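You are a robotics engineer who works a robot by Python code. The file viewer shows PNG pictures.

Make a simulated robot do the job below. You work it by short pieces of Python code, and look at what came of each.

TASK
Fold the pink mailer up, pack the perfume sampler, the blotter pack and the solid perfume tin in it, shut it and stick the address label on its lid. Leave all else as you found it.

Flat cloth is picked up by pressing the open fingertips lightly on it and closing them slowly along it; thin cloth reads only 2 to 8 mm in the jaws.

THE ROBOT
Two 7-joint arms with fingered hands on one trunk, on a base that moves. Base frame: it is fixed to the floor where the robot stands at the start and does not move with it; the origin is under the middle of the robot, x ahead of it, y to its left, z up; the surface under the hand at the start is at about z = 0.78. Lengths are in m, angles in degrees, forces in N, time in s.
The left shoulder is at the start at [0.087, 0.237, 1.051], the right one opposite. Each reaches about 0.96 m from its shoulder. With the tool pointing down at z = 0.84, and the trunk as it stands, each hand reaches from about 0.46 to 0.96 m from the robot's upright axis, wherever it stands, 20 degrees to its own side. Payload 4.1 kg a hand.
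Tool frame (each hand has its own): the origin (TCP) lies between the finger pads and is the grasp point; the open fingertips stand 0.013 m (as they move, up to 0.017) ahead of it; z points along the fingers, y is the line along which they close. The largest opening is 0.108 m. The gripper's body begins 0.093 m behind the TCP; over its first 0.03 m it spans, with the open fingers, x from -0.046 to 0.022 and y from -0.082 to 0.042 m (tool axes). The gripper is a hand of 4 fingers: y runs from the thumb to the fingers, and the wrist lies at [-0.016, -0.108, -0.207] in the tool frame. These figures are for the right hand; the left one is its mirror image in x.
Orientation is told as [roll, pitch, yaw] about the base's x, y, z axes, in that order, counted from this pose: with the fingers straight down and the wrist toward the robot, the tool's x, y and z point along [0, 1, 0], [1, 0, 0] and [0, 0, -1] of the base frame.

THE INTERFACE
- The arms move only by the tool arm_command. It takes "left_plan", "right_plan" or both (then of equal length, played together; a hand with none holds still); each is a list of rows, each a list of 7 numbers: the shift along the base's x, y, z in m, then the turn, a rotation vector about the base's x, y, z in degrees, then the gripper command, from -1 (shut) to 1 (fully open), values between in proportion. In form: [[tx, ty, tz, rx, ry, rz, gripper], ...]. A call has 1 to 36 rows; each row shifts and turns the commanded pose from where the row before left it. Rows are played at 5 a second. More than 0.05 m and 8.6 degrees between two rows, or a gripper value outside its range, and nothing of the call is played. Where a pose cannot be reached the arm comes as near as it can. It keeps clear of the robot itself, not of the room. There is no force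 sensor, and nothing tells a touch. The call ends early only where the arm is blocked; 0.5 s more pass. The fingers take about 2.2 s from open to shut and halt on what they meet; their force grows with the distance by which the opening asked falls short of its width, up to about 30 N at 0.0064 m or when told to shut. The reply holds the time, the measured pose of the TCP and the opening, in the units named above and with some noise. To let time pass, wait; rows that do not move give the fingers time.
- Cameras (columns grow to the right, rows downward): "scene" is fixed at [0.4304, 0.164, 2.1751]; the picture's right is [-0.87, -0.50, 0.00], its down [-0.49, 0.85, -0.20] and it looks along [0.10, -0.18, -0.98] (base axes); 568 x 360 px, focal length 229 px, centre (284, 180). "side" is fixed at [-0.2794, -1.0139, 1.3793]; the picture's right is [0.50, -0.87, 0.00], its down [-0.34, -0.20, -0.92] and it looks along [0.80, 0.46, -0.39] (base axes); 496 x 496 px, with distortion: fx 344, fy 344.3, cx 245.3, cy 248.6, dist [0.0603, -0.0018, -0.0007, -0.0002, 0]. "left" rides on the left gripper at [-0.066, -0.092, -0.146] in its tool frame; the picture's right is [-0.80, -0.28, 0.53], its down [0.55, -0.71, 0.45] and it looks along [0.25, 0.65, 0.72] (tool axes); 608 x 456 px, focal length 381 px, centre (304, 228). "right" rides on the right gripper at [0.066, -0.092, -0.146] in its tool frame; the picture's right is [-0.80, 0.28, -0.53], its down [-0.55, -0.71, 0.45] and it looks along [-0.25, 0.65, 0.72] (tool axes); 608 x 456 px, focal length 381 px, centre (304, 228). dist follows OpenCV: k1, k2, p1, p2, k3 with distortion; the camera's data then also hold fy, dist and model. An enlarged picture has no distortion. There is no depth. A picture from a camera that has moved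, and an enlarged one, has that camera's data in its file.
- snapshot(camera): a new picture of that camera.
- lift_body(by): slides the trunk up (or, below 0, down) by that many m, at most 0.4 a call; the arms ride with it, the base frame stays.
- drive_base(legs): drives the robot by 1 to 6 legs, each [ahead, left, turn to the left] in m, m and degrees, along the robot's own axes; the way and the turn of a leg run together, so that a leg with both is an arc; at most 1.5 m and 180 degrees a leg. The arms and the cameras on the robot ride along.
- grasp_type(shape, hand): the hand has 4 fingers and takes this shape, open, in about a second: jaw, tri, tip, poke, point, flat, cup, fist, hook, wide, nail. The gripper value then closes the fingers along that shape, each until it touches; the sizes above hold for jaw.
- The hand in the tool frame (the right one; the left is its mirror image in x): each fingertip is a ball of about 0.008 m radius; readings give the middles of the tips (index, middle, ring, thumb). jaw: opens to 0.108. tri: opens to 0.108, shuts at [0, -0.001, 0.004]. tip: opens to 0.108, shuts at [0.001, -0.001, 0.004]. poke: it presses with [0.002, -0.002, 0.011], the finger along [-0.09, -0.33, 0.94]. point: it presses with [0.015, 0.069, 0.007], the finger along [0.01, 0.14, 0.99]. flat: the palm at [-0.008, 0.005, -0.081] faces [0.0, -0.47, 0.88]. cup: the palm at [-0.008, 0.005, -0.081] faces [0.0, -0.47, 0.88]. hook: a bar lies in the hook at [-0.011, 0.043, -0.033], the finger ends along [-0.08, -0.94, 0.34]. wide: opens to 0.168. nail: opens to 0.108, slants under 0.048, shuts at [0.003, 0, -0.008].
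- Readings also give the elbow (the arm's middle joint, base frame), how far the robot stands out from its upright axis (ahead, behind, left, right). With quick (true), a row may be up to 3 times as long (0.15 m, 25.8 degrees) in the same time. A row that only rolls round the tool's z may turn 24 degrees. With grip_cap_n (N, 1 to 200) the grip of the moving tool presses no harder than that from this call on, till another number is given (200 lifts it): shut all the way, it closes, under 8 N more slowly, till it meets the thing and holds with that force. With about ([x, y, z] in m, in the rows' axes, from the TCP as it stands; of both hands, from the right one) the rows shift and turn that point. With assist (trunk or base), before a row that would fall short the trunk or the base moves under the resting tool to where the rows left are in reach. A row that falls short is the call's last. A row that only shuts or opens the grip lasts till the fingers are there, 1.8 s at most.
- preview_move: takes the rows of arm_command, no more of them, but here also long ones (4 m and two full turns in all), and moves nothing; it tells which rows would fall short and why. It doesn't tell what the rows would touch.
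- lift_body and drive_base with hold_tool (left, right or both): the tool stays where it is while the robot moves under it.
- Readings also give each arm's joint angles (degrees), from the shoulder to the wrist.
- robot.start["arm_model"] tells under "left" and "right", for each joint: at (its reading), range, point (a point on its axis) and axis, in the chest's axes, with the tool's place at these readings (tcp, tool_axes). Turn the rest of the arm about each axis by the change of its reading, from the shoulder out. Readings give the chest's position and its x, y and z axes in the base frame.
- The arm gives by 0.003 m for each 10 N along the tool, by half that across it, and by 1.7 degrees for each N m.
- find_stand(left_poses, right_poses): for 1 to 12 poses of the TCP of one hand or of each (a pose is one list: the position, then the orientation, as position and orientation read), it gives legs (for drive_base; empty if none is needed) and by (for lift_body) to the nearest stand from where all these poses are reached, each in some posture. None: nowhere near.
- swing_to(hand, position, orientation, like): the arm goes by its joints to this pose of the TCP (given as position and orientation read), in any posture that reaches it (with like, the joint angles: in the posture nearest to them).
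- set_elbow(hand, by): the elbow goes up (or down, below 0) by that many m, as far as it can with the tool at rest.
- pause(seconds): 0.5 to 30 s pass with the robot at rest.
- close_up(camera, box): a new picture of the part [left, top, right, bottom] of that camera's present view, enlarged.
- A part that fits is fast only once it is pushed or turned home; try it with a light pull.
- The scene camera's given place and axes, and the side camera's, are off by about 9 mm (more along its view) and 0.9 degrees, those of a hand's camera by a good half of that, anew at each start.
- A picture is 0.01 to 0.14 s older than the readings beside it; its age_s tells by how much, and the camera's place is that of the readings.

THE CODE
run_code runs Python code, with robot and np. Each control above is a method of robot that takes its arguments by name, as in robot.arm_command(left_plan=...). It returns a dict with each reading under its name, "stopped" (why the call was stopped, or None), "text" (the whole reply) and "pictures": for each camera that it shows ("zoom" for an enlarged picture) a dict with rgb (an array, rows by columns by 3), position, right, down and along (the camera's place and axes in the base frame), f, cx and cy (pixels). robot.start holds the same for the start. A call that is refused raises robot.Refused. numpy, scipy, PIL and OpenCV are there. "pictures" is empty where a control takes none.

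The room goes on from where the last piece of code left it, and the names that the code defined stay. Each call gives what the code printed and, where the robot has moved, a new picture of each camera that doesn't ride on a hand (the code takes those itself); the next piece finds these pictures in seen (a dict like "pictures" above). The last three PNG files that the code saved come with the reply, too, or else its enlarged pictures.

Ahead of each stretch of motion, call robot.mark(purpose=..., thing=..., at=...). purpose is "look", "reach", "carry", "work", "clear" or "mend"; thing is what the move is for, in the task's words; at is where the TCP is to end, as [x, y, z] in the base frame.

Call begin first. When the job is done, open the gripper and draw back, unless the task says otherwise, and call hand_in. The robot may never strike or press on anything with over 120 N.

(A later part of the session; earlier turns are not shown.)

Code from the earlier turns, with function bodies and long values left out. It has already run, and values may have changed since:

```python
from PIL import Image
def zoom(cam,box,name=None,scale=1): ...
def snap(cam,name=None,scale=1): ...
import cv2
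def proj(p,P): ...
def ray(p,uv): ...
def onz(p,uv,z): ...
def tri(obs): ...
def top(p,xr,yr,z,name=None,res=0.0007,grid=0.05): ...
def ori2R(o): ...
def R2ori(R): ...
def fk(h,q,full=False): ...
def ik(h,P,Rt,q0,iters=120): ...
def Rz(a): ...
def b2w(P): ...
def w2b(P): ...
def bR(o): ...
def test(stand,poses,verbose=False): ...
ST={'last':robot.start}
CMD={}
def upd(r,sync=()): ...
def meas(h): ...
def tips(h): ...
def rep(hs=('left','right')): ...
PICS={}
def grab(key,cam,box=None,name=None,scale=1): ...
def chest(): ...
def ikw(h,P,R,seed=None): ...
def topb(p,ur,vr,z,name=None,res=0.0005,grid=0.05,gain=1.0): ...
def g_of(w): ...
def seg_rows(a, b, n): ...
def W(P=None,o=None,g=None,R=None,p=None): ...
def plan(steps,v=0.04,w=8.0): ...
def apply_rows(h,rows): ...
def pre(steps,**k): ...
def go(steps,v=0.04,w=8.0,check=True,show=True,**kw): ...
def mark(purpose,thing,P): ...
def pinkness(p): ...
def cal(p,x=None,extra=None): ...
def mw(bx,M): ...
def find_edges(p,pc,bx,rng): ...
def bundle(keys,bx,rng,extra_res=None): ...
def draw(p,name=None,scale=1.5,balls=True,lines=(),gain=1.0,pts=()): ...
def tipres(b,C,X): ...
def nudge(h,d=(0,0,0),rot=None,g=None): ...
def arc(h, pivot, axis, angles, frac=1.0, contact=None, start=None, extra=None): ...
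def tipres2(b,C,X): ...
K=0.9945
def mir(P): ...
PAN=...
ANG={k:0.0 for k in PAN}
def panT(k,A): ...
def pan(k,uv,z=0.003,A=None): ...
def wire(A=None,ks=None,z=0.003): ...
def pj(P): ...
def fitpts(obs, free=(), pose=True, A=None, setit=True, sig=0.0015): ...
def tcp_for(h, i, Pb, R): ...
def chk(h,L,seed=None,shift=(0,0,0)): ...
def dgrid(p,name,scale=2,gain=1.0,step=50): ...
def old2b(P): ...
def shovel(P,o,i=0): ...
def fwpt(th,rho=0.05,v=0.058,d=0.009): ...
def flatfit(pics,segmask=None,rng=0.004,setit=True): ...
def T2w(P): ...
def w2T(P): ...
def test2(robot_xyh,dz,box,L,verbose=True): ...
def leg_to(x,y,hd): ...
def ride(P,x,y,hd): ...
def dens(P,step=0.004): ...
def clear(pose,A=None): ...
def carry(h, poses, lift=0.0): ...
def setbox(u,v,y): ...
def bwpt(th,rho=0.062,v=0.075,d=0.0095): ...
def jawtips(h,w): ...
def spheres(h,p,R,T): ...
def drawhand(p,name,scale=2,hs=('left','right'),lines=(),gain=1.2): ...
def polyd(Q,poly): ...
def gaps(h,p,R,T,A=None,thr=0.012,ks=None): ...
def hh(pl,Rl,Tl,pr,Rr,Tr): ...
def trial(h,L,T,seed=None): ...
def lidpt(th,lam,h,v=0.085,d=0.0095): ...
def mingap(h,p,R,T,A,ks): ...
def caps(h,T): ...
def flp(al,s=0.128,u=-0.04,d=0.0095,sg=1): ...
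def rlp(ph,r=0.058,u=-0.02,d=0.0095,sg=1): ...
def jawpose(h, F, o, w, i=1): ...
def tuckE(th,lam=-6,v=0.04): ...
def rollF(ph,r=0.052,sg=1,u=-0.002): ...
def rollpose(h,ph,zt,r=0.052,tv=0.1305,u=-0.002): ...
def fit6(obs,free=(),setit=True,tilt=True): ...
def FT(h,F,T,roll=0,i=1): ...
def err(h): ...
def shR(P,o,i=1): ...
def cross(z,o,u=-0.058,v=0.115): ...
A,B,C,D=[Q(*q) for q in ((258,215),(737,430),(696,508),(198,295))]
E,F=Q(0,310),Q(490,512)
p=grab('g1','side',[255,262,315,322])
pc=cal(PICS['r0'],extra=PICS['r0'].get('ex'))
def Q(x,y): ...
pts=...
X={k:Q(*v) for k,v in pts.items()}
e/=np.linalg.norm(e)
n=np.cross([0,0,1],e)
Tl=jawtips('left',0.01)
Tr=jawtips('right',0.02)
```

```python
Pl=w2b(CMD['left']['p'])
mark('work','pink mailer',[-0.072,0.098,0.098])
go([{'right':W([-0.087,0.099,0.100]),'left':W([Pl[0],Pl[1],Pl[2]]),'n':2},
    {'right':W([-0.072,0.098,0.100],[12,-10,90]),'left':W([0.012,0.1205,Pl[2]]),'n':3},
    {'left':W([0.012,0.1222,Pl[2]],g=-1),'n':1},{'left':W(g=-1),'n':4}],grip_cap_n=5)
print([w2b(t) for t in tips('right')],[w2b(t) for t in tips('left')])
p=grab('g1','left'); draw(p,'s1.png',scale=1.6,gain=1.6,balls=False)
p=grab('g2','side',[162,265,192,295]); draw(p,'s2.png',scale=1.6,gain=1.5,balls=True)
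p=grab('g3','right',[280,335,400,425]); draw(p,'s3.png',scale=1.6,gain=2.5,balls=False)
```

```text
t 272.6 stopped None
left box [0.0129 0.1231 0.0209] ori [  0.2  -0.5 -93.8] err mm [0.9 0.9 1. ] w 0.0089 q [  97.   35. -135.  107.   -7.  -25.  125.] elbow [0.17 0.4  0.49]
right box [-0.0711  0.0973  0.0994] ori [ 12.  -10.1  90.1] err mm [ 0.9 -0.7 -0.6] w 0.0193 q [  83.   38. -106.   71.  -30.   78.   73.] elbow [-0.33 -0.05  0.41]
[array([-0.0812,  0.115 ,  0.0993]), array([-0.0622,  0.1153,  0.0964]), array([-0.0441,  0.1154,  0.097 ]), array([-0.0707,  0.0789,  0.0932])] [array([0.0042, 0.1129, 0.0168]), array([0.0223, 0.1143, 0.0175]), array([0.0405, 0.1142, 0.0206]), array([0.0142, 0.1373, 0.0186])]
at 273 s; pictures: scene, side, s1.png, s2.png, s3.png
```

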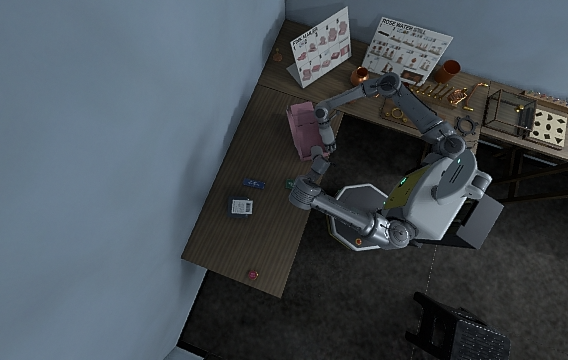

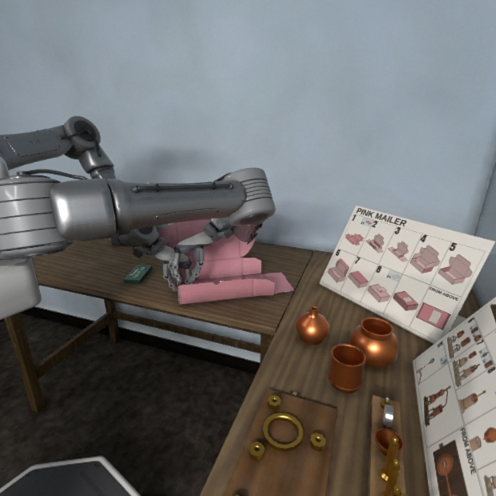

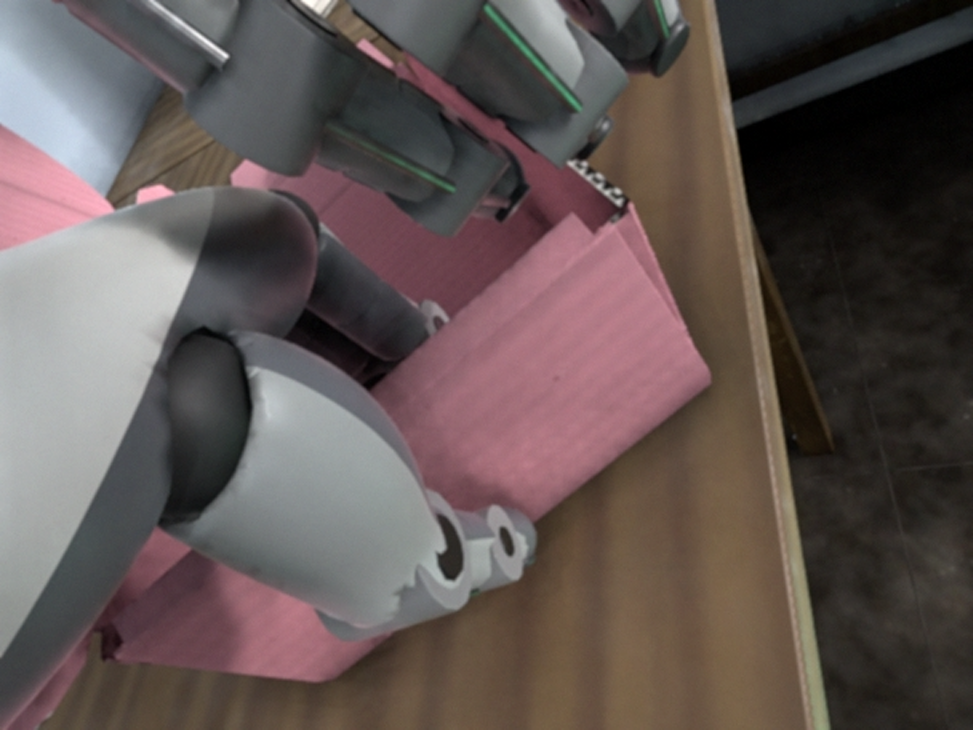

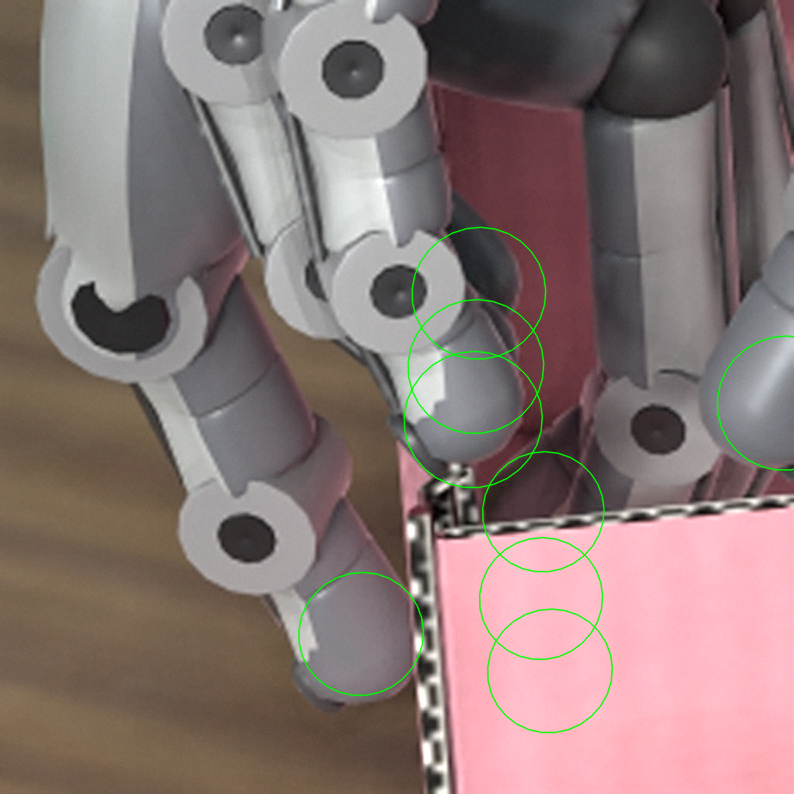

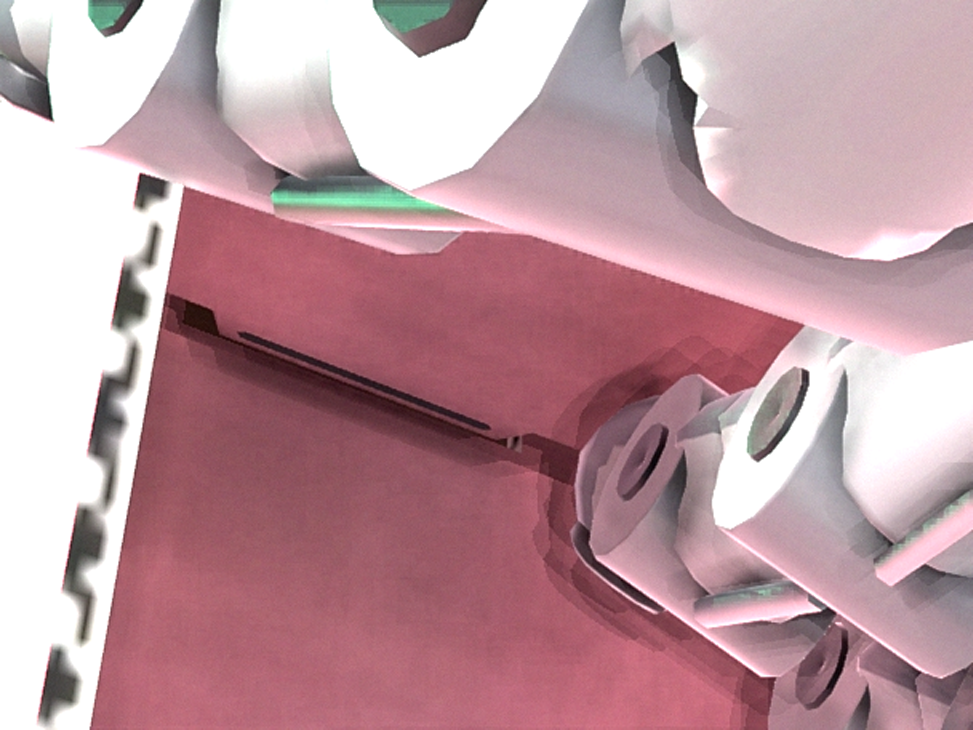

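```python
p=grab('h1','side',[160,200,300,320]); draw(p,'s1.png',scale=2,gain=1.2,balls=False,lines=wire(ANG,['front','back','lid','sideL','sideR','inR','beR','feR']))
p=grab('h2','scene',[260,85,380,175]); draw(p,'s2.png',scale=2,gain=1.6,balls=False,lines=wire(ANG,['front','back','lid','tuck','sideL','sideR','inR','beR','feR']))
print(p['rgb'].shape,PICS['h1']['rgb'].shape)
```

```text
(360, 568, 3) (496, 496, 3)
at 273 s; pictures: s1.png, s2.png
```

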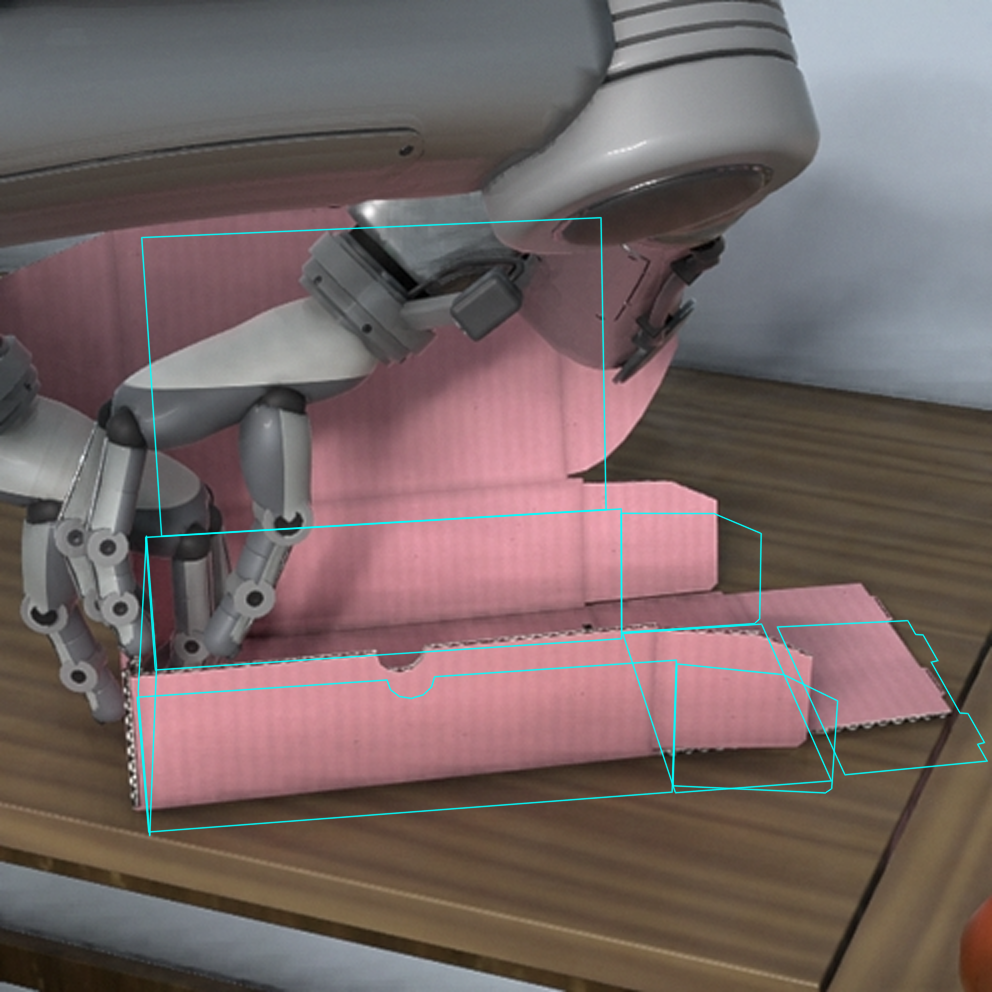

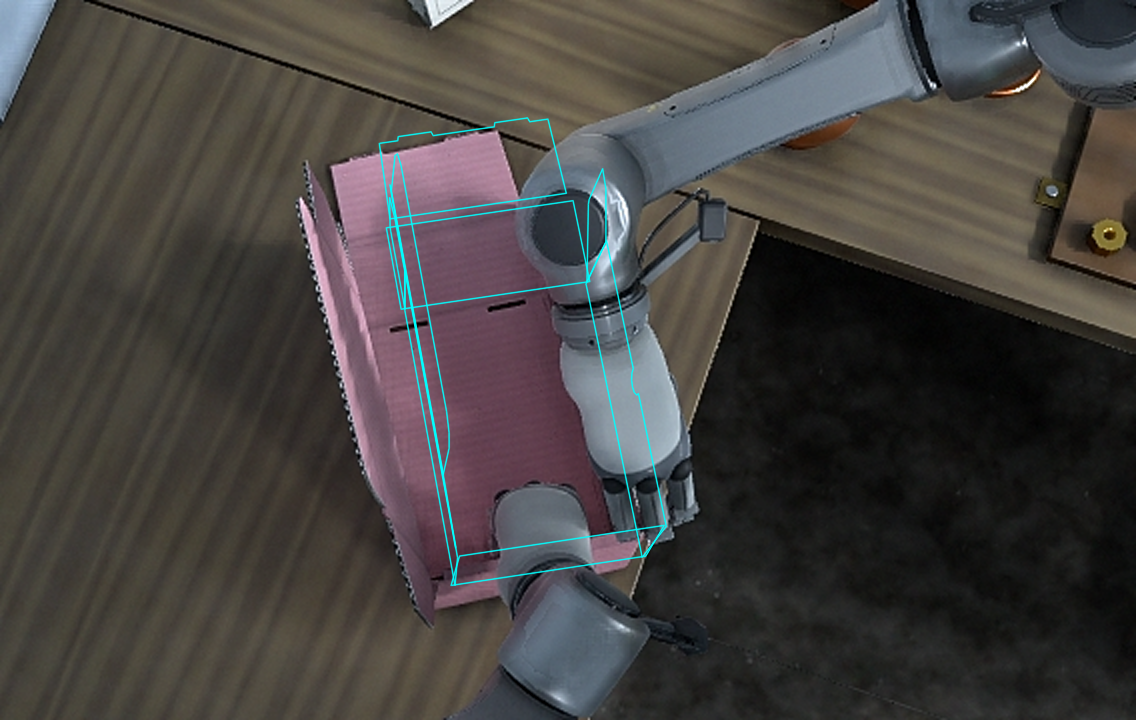

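```python
for k in ('front','back','lid','tuck','beR','feR','sideR','inR','dustL','dustR'): print(k,PAN[k])
print(K)
```

```text
front ('floor', (-0.077, 0), (0, 1), [(-0.077, 0.119), (-0.1488, 0.119), (np.float64(-0.1488), np.float64(0.0105)), (np.float64(-0.14354999999999998), np.float64(0.009093266739736606)), (np.float64(-0.1397067332602634), np.float64(0.005250000000000001)), (np.float64(-0.13829999999999998), np.float64(6.429395695523605e-19)), (np.float64(-0.1397067332602634), np.float64(-0.005249999999999998)), (np.float64(-0.14354999999999998), np.float64(-0.009093266739736604)), (np.float64(-0.1488), np.float64(-0.0105)), (-0.1488, -0.119), (-0.077, -0.119)])
back ('floor', (0.077, 0), (0, -1), [(0.077, 0.119), (0.1492, 0.119), (0.1492, -0.119), (0.077, -0.119)])
lid ('back', (0.1492, 0), (0, -1), [(0.1492, 0.1112), (0.2993, 0.1112), (0.2993, -0.1112), (0.1492, -0.1112)])
tuck ('lid', (0.2993, 0), (0, -1), [(0.2993, 0.106), (0.347, 0.106), (0.359, 0.1), (0.3648, 0.088), (0.3648, -0.088), (0.359, -0.1), (0.347, -0.106), (0.2993, -0.106)])
beR ('back', (0, -0.119), (-1, 0), [(0.0805, -0.119), (0.0805, -0.189), (0.083, -0.1918), (0.131, -0.1918), (0.1436, -0.167), (0.1468, -0.119)])
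feR ('front', (0, -0.119), (-1, 0), [(-0.0805, -0.119), (-0.0805, -0.189), (-0.083, -0.1918), (-0.131, -0.1918), (-0.1436, -0.167), (-0.1468, -0.119)])
sideR ('floor', (0, -0.12), (-1, 0), [(-0.0785, -0.12), (-0.0785, -0.1935), (0.0785, -0.1935), (0.0785, -0.12)])
inR ('spineR', (0, -0.201), (-1, 0), [(-0.0742, -0.201), (-0.0716, -0.2703), (-0.056, -0.2703), (-0.055, -0.274), (-0.027, -0.274), (-0.026, -0.2703), (0.026, -0.2703), (0.027, -0.274), (0.055, -0.274), (0.056, -0.2703), (0.0716, -0.2703), (0.0742, -0.201)])
dustL ('lid', (0, 0.1112), (1, 0), [(0.1515, 0.1112), (0.155, 0.123), (0.165, 0.139), (0.18, 0.152), (0.216, 0.1732), (0.2705, 0.1732), (0.2925, 0.1112)])
dustR ('lid', (0, -0.1112), (-1, 0), [(0.1515, -0.1112), (0.155, -0.123), (0.165, -0.139), (0.18, -0.152), (0.216, -0.1732), (0.2705, -0.1732), (0.2925, -0.1112)])
0.9945
at 273 s; pictures: none, as the robot has not moved
```

```python
obs=[('h1','floor',(-0.0785,0.120),0.0,(136,809),2),('h1','front',(-0.1488,0.119),0.0,(133,676),2),('h1','front',(-0.1488,0.0105),0.0,(377,655),2),('h1','front',(-0.1488,-0.0105),0.0,(426,650),2),
('h1','inR',(0.0716,-0.2703),0.003,(862,584),2),('h1','inR',(-0.0716,-0.2703),0.003,(950,712),2),('h1','back',(0.1492,-0.119),0.003,(582,479),2),('h1','beR',(0.131,-0.1918),0.003,(717,499),2),('h1','beR',(0.1436,-0.167),0.003,(671,481),2),
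('h2','inR',(0.0716,-0.2703),0.003,(331,166),2),('h2','inR',(-0.0716,-0.2703),0.003,(498,131),2),('h2','floor',(0.041,-0.1133),0.003,(408,327),2),('h2','floor',(-0.041,-0.1133),0.003,(506,306),2),
('h2','beR',(0.131,-0.1918),0.0015,(305,161),2),('h2','dustL',(0.2705,0.1732),0.0015,(431,627),2),('h2','dustR',(0.2705,-0.1732),0.0015,(299,199),2)]
fit6(obs,('front','back','lid'))
draw(PICS['h1'],'s1.png',scale=2,gain=1.2,balls=False,lines=wire(ANG,['front','back','lid','sideL','spineL','sideR','inR','beR','feR']))
draw(PICS['h2'],'s2.png',scale=2,gain=1.6,balls=False,lines=wire(ANG,['front','back','lid','tuck','sideL','spineL','sideR','inR','beR','feR','dustL','dustR']))
draw(PICS['g2'],'s3.png',scale=1.6,gain=1.5,balls=True,lines=wire(ANG,['front','sideL','spineL']))
rep(); print([w2b(t) for t in tips('right')],[w2b(t) for t in tips('left')])
```

```text
shift mm [26.9  5.7 -2.6] yaw 3.94 roll -1.62 pitch 0.91 {'front': 89.9, 'back': 75.7, 'lid': 4.8} rms 10.8 max 49.1 at 13
t 272.6 stopped None
left box [-0.0059  0.118   0.0209] ori [  0.2  -0.5 -97.7] err mm [1.  0.8 1. ] w 0.0089 q [  97.   35. -135.  107.   -7.  -25.  125.] elbow [0.17 0.39 0.49]
right box [-0.0914  0.0981  0.0994] ori [ 12.  -10.1  86.2] err mm [ 0.9 -0.8 -0.6] w 0.0193 q [  83.   38. -106.   71.  -30.   78.   73.] elbow [-0.36 -0.03  0.41]
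[array([-0.1003,  0.1164,  0.0993]), array([-0.0813,  0.1154,  0.0964]), array([-0.0633,  0.1142,  0.097 ]), array([-0.0923,  0.0797,  0.0932])] [array([-0.0153,  0.1085,  0.0168]), array([0.0029, 0.1087, 0.0175]), array([0.021 , 0.1072, 0.0206]), array([-0.0036,  0.1322,  0.0186])]
at 273 s; pictures: s1.png, s2.png, s3.png
```

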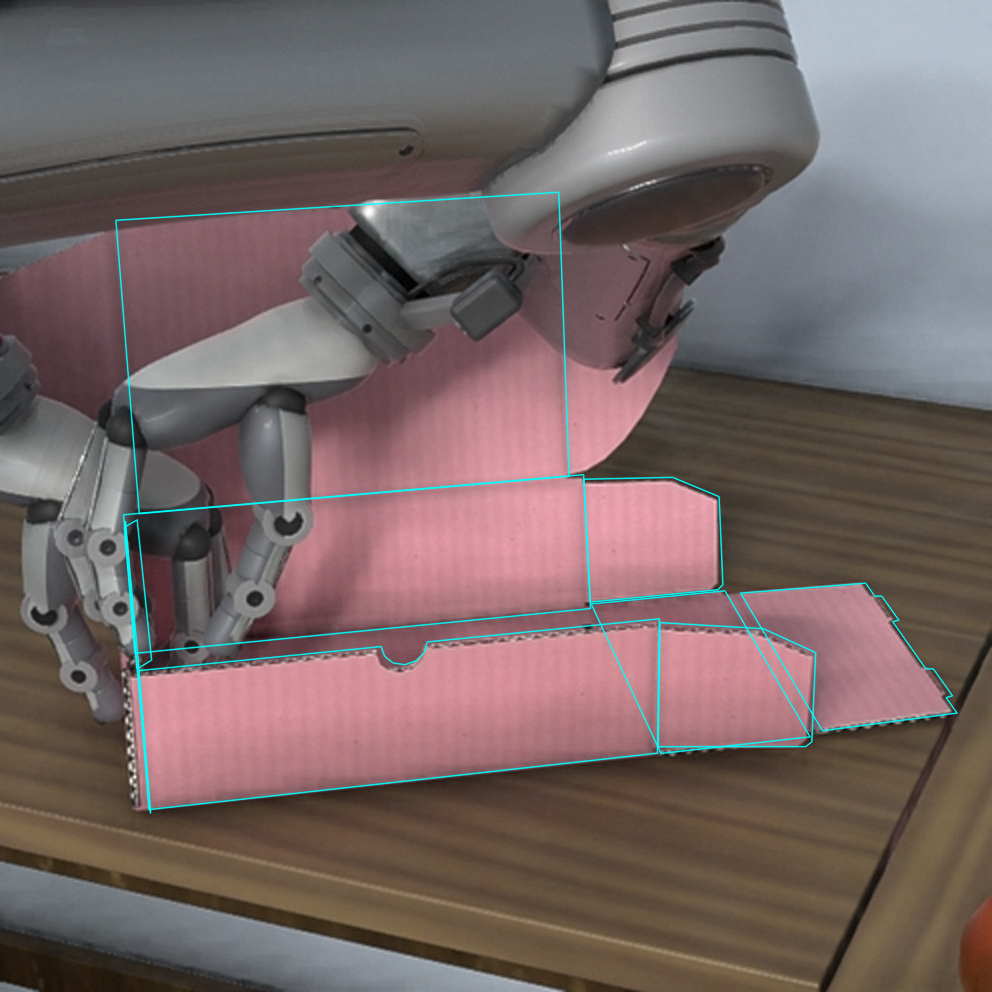

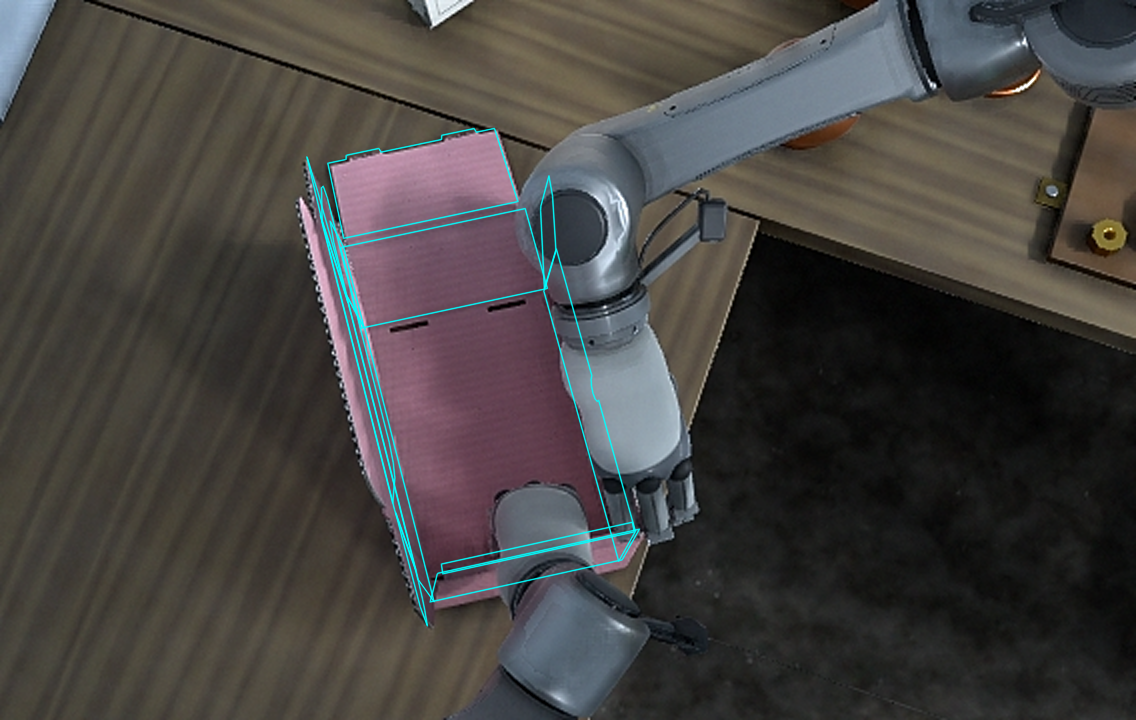

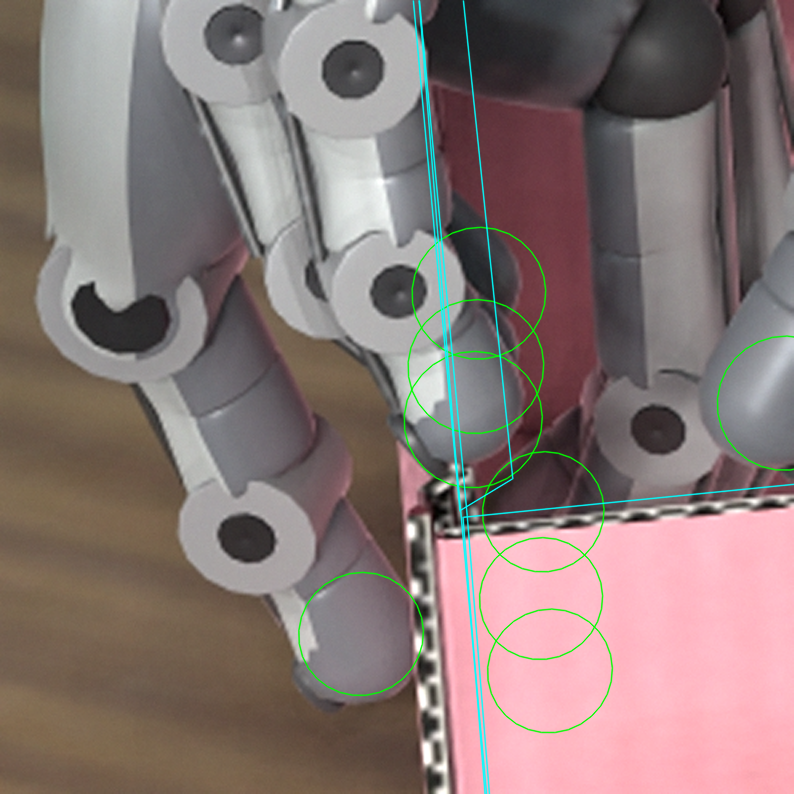

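```python
obs[13]=('h2','dustR',(0.2705,-0.1732),0.0015,(305,161),2); obs[15]=('h2','tuck',(0.359,-0.1),0.0015,(299,199),2)
obs+=[('g2','sideL',(-0.0785,0.1935),0.0015,(418,514),1.6),('h2','sideL',(0.0785,0.12),0.0,(437,608),2)]
fit6(obs,('front','back','lid','sideL'))
draw(PICS['h2'],'s2.png',scale=2,gain=1.6,balls=False,lines=wire(ANG,['front','back','lid','tuck','sideL','spineL','sideR','inR','beR','feR','dustL','dustR']))
draw(PICS['g2'],'s3.png',scale=1.6,gain=1.5,balls=True,lines=wire(ANG,['front','sideL','spineL']))
draw(PICS['g1'],'s1.png',scale=1.6,gain=1.5,balls=True,lines=wire(ANG,['front','sideL','spineL','back','beL']))
rep(); print([w2b(t) for t in tips('right')],[w2b(t) for t in tips('left')])
```

```text
shift mm [-2.7  4.3  3.5] yaw 0.52 roll -0.08 pitch 0.03 {'front': 84.9, 'back': 90.3, 'lid': -19.5, 'sideL': 89.5} rms 2.2 max 8.9 at 14
t 272.6 stopped None
left box [-0.0022  0.1138  0.0209] ori [  0.2  -0.5 -98.2] err mm [1.  0.8 1. ] w 0.0089 q [  97.   35. -135.  107.   -7.  -25.  125.] elbow [0.18 0.38 0.49]
right box [-0.0879  0.0946  0.0994] ori [ 12.  -10.1  85.7] err mm [ 0.9 -0.8 -0.6] w 0.0193 q [  83.   38. -106.   71.  -30.   78.   73.] elbow [-0.35 -0.03  0.41]
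[array([-0.0966,  0.113 ,  0.0993]), array([-0.0776,  0.1119,  0.0964]), array([-0.0596,  0.1105,  0.097 ]), array([-0.089 ,  0.0762,  0.0932])] [array([-0.0117,  0.1043,  0.0168]), array([0.0065, 0.1043, 0.0175]), array([0.0246, 0.1027, 0.0206]), array([0.0002, 0.1279, 0.0186])]
at 273 s; pictures: s2.png, s3.png, s1.png
```

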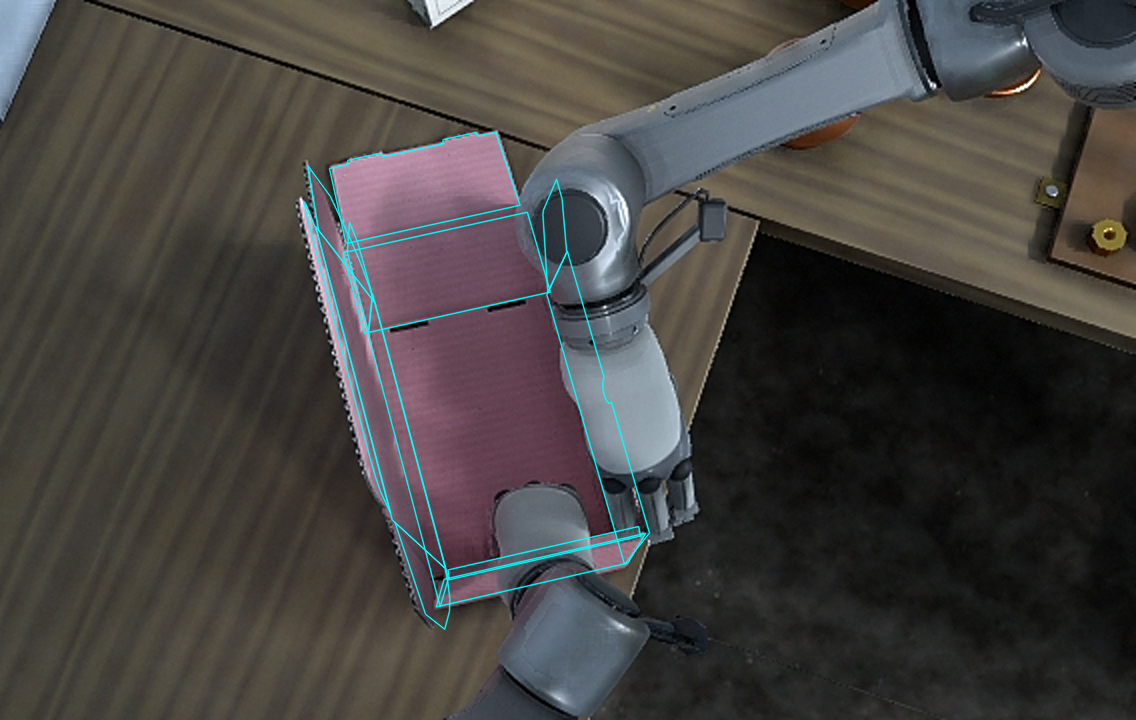

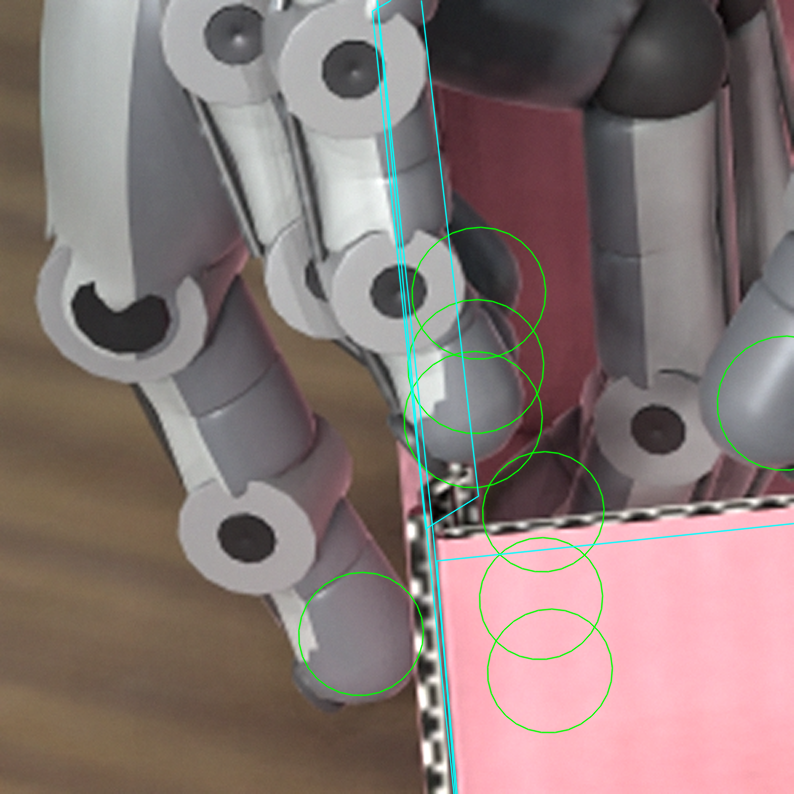

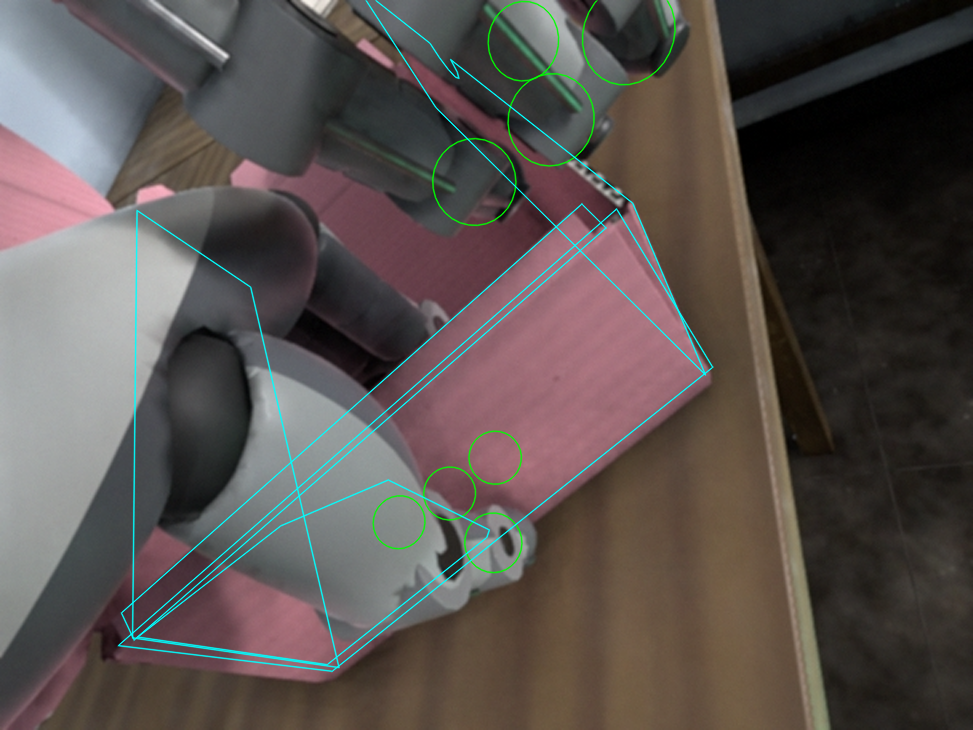

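```python
ANG['lid']=-4; ANG['sideL']=90
obs2=[o for i,o in enumerate(obs) if i not in (14,)]
fit6(obs2,('front','back'),tilt=False)
p=grab('i1','left',[20,340,140,430]); draw(p,'s1.png',scale=1.6,gain=1.8,balls=False,lines=wire(ANG,['sideL','back']))
draw(PICS['h2'],'s2.png',scale=2,gain=1.6,balls=False,lines=wire(ANG,['front','back','lid','tuck','sideL','spineL','sideR','inR','beR','feR','dustL','dustR']))
p=grab('i2','scene',[298,138,334,162]); draw(p,'s3.png',scale=1.8,gain=1.8,balls=False)
rep()
```

```text
shift mm [ 1.7 -1.6  0. ] yaw -0.69 roll -0.00 pitch 0.00 {'front': 87.8, 'back': 79.3} rms 1.6 max 4.3 at 13
t 272.6 stopped None
left box [-0.0053  0.1153  0.0209] ori [  0.2  -0.5 -97.5] err mm [1.  0.8 1. ] w 0.0089 q [  97.   35. -135.  107.   -7.  -25.  125.] elbow [0.17 0.39 0.49]
right box [-0.0908  0.0951  0.0994] ori [ 12.  -10.1  86.4] err mm [ 0.9 -0.8 -0.6] w 0.0193 q [  83.   38. -106.   71.  -30.   78.   73.] elbow [-0.35 -0.03  0.41]
at 273 s; pictures: s1.png, s2.png, s3.png
```

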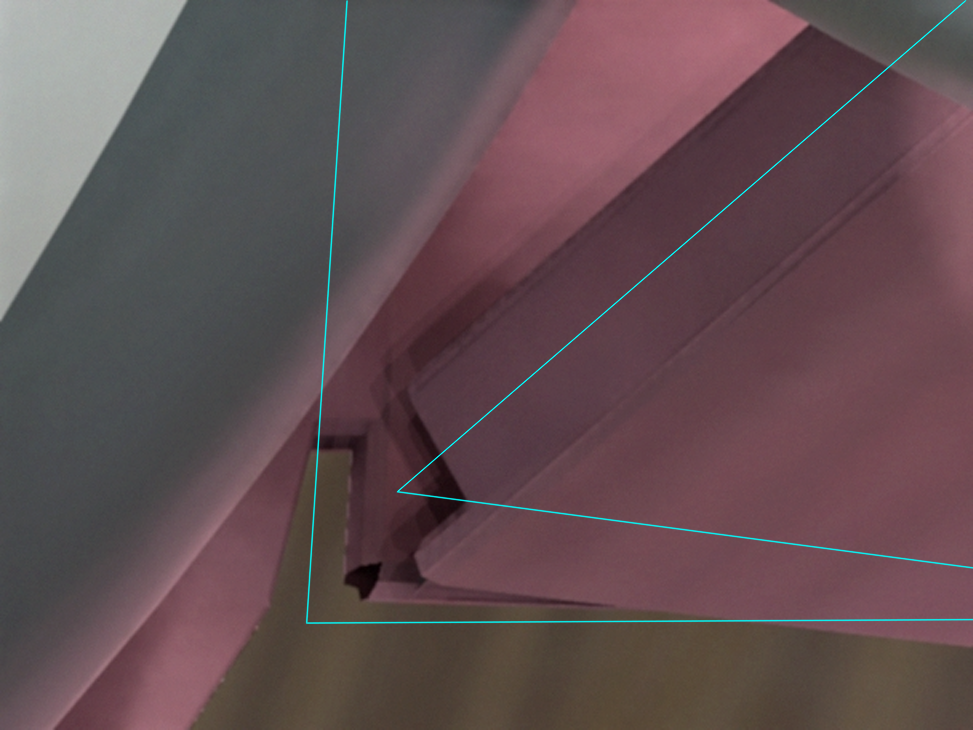

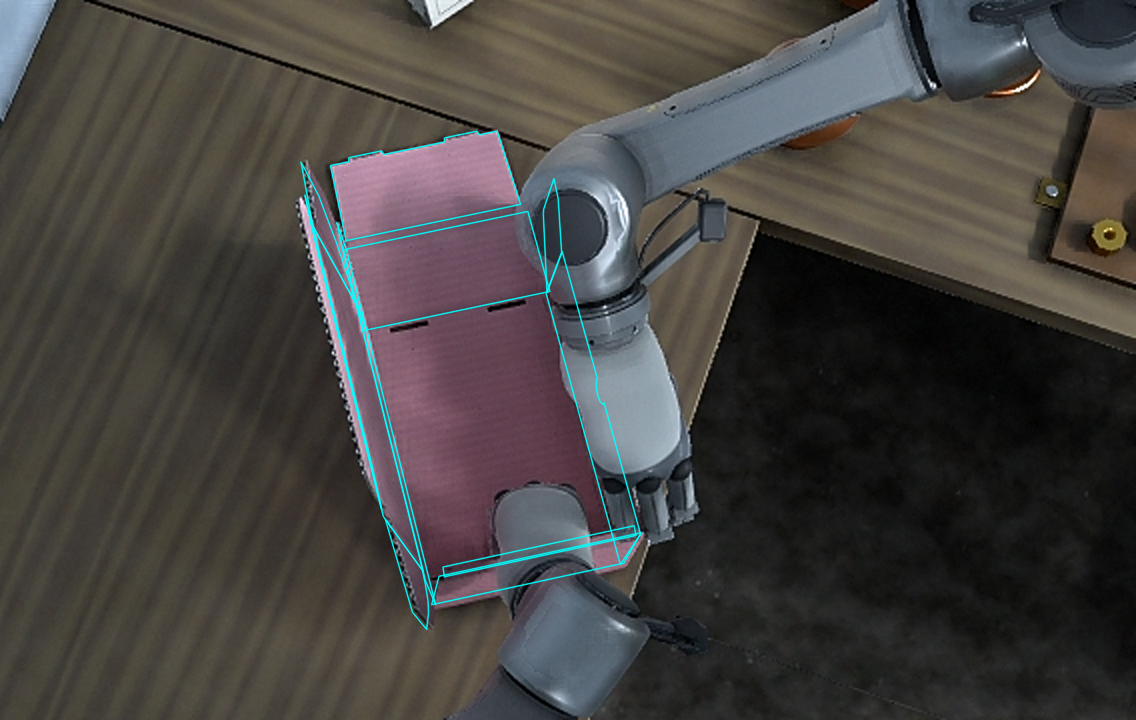

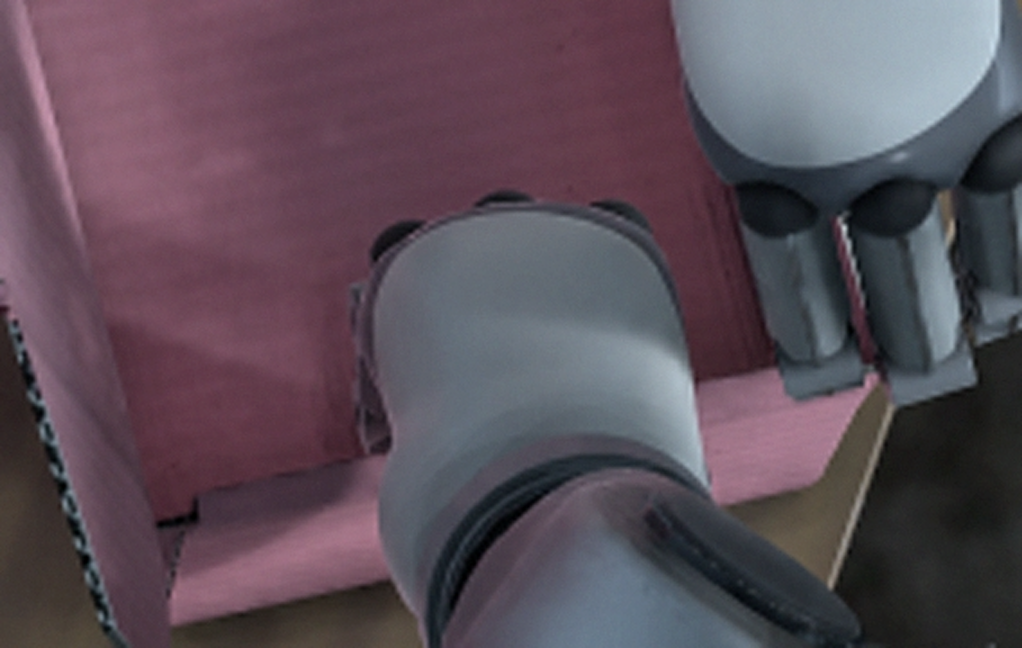

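```python
ANG['back']=82; ANG['lid']=-7
print(hh(*meas('left'),jawtips('left',0.01),b2w([-0.083,0.0955,0.08]),bR([12,-10,90]),jawtips('right',0.02)))
mark('work','pink mailer',[-0.083,0.0955,0.082])
go([{'right':W([-0.083,0.0955,0.094],[12,-10,90]),'n':2},{'right':W([-0.083,0.0955,0.082]),'n':3}])
print([w2b(t) for t in tips('right')],ST['last']['left_grip_width'])
p=grab('j1','left',[260,90,420,210]); draw(p,'s1.png',scale=1.6,gain=2.0,balls=False)
p=grab('j2','side',[162,268,192,298]); draw(p,'s2.png',scale=1.6,gain=1.5,balls=False)
p=grab('j3','right',[280,335,400,425]); draw(p,'s3.png',scale=1.6,gain=2.5,balls=False)
```

```text
palm-f2 7
t 274.1 stopped None
right box [-0.0808  0.0939  0.0871] ori [11.9 -9.9 89.7] err mm [ 2.2 -1.6  5.1] w 0.0201 q [  82.   35. -106.   66.  -31.   81.   70.] elbow [-0.33 -0.02  0.4 ]
[array([-0.0908,  0.1117,  0.0869]), array([-0.0718,  0.1119,  0.0841]), array([-0.0537,  0.1118,  0.0847]), array([-0.0815,  0.078 ,  0.0815])] 0.0043
at 274 s; pictures: scene, side, s1.png, s2.png, s3.png
```

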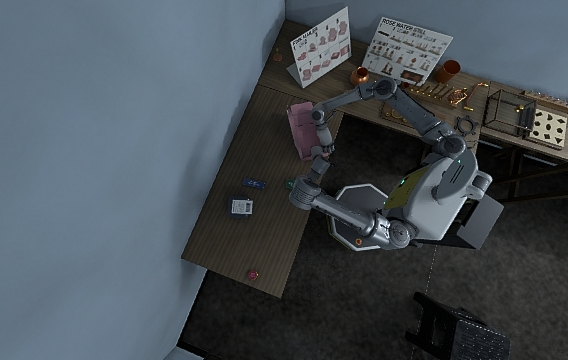

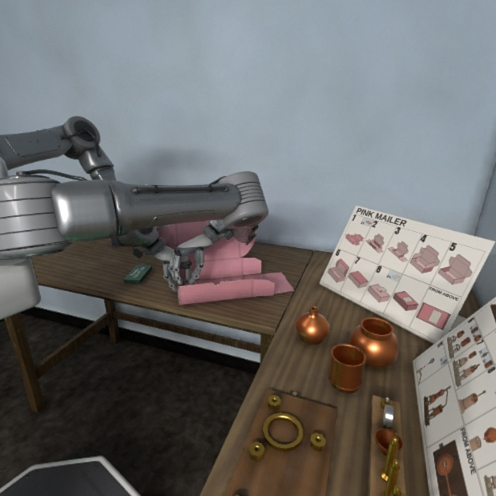

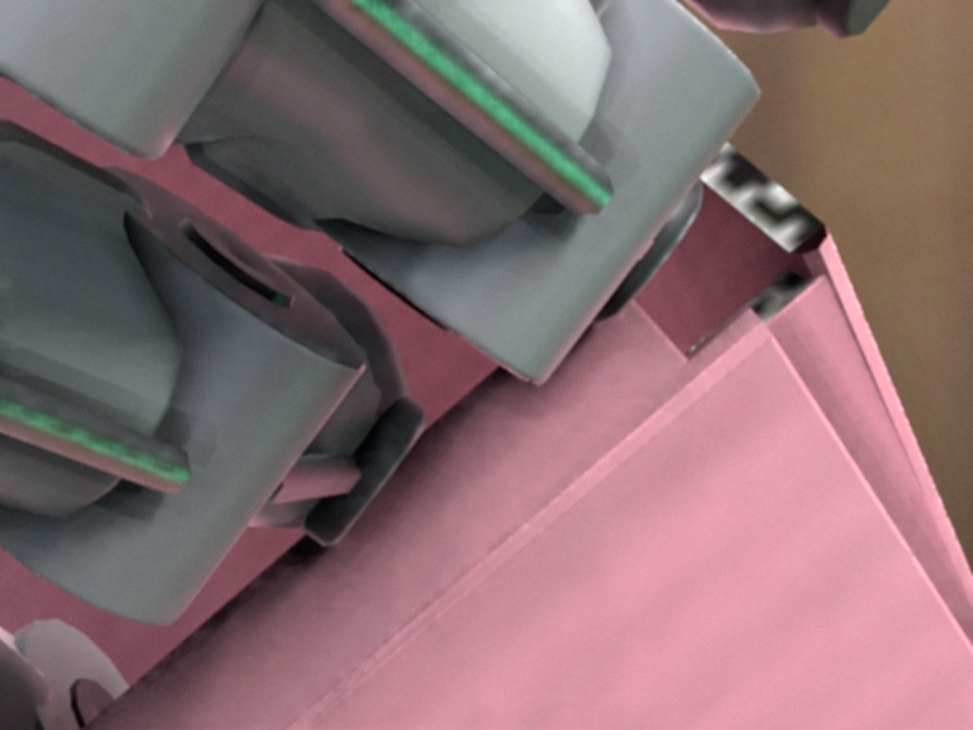

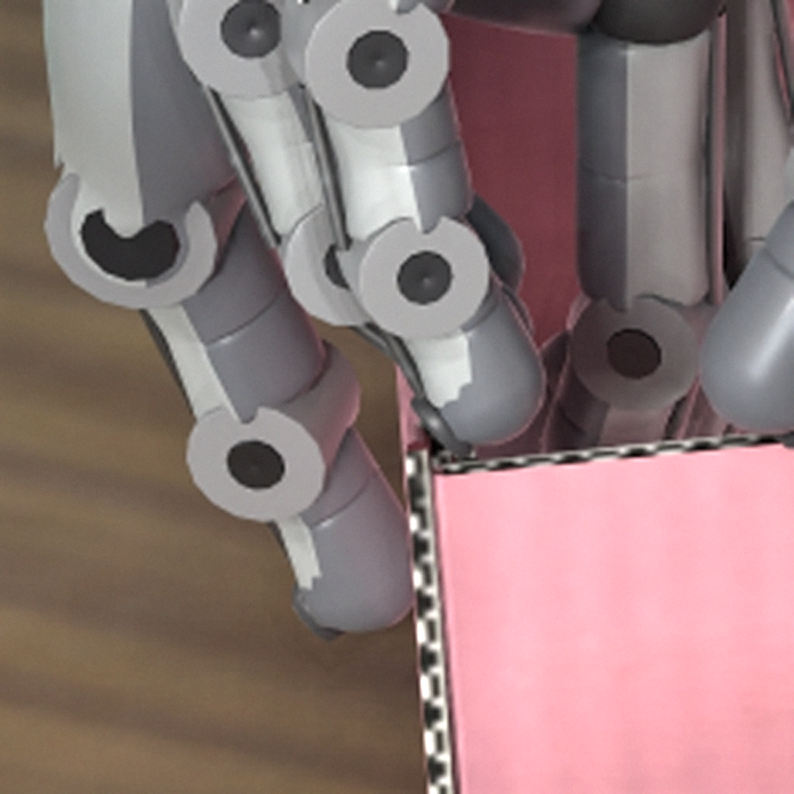

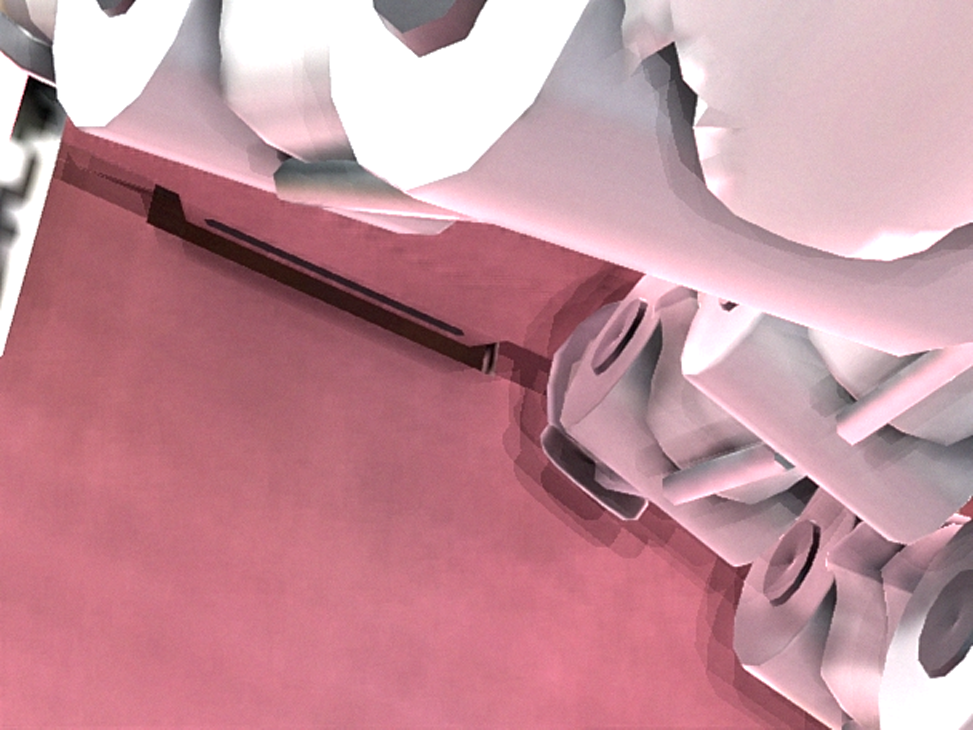

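```python
go([{'right':nudge('right',(0,0,-0.0085)),'n':3}])
print([w2b(t) for t in tips('right')],ST['last']['left_grip_width'],err('left'))
p=grab('k1','left',[260,90,420,210]); draw(p,'s1.png',scale=1.6,gain=2.0,balls=False)
p=grab('k2','side',[162,268,192,298]); draw(p,'s2.png',scale=1.6,gain=1.5,balls=False)
p=grab('k3','right',[280,335,400,425]); draw(p,'s3.png',scale=1.6,gain=2.5,balls=False)
```

```text
t 275.1 stopped None
right box [-0.0807  0.0929  0.0858] ori [11.9 -9.3 89.8] err mm [ 2.3 -2.6 12.3] w 0.0231 q [  82.   34. -107.   66.  -31.   81.   69.] elbow [-0.33 -0.02  0.4 ]
[array([-0.0893,  0.1099,  0.0867]), array([-0.0723,  0.1105,  0.0825]), array([-0.0536,  0.1107,  0.0832]), array([-0.0808,  0.0776,  0.0805])] 0.0038 [0.6283 1.0242 1.0803]
at 275 s; pictures: scene, side, s1.png, s2.png, s3.png
```

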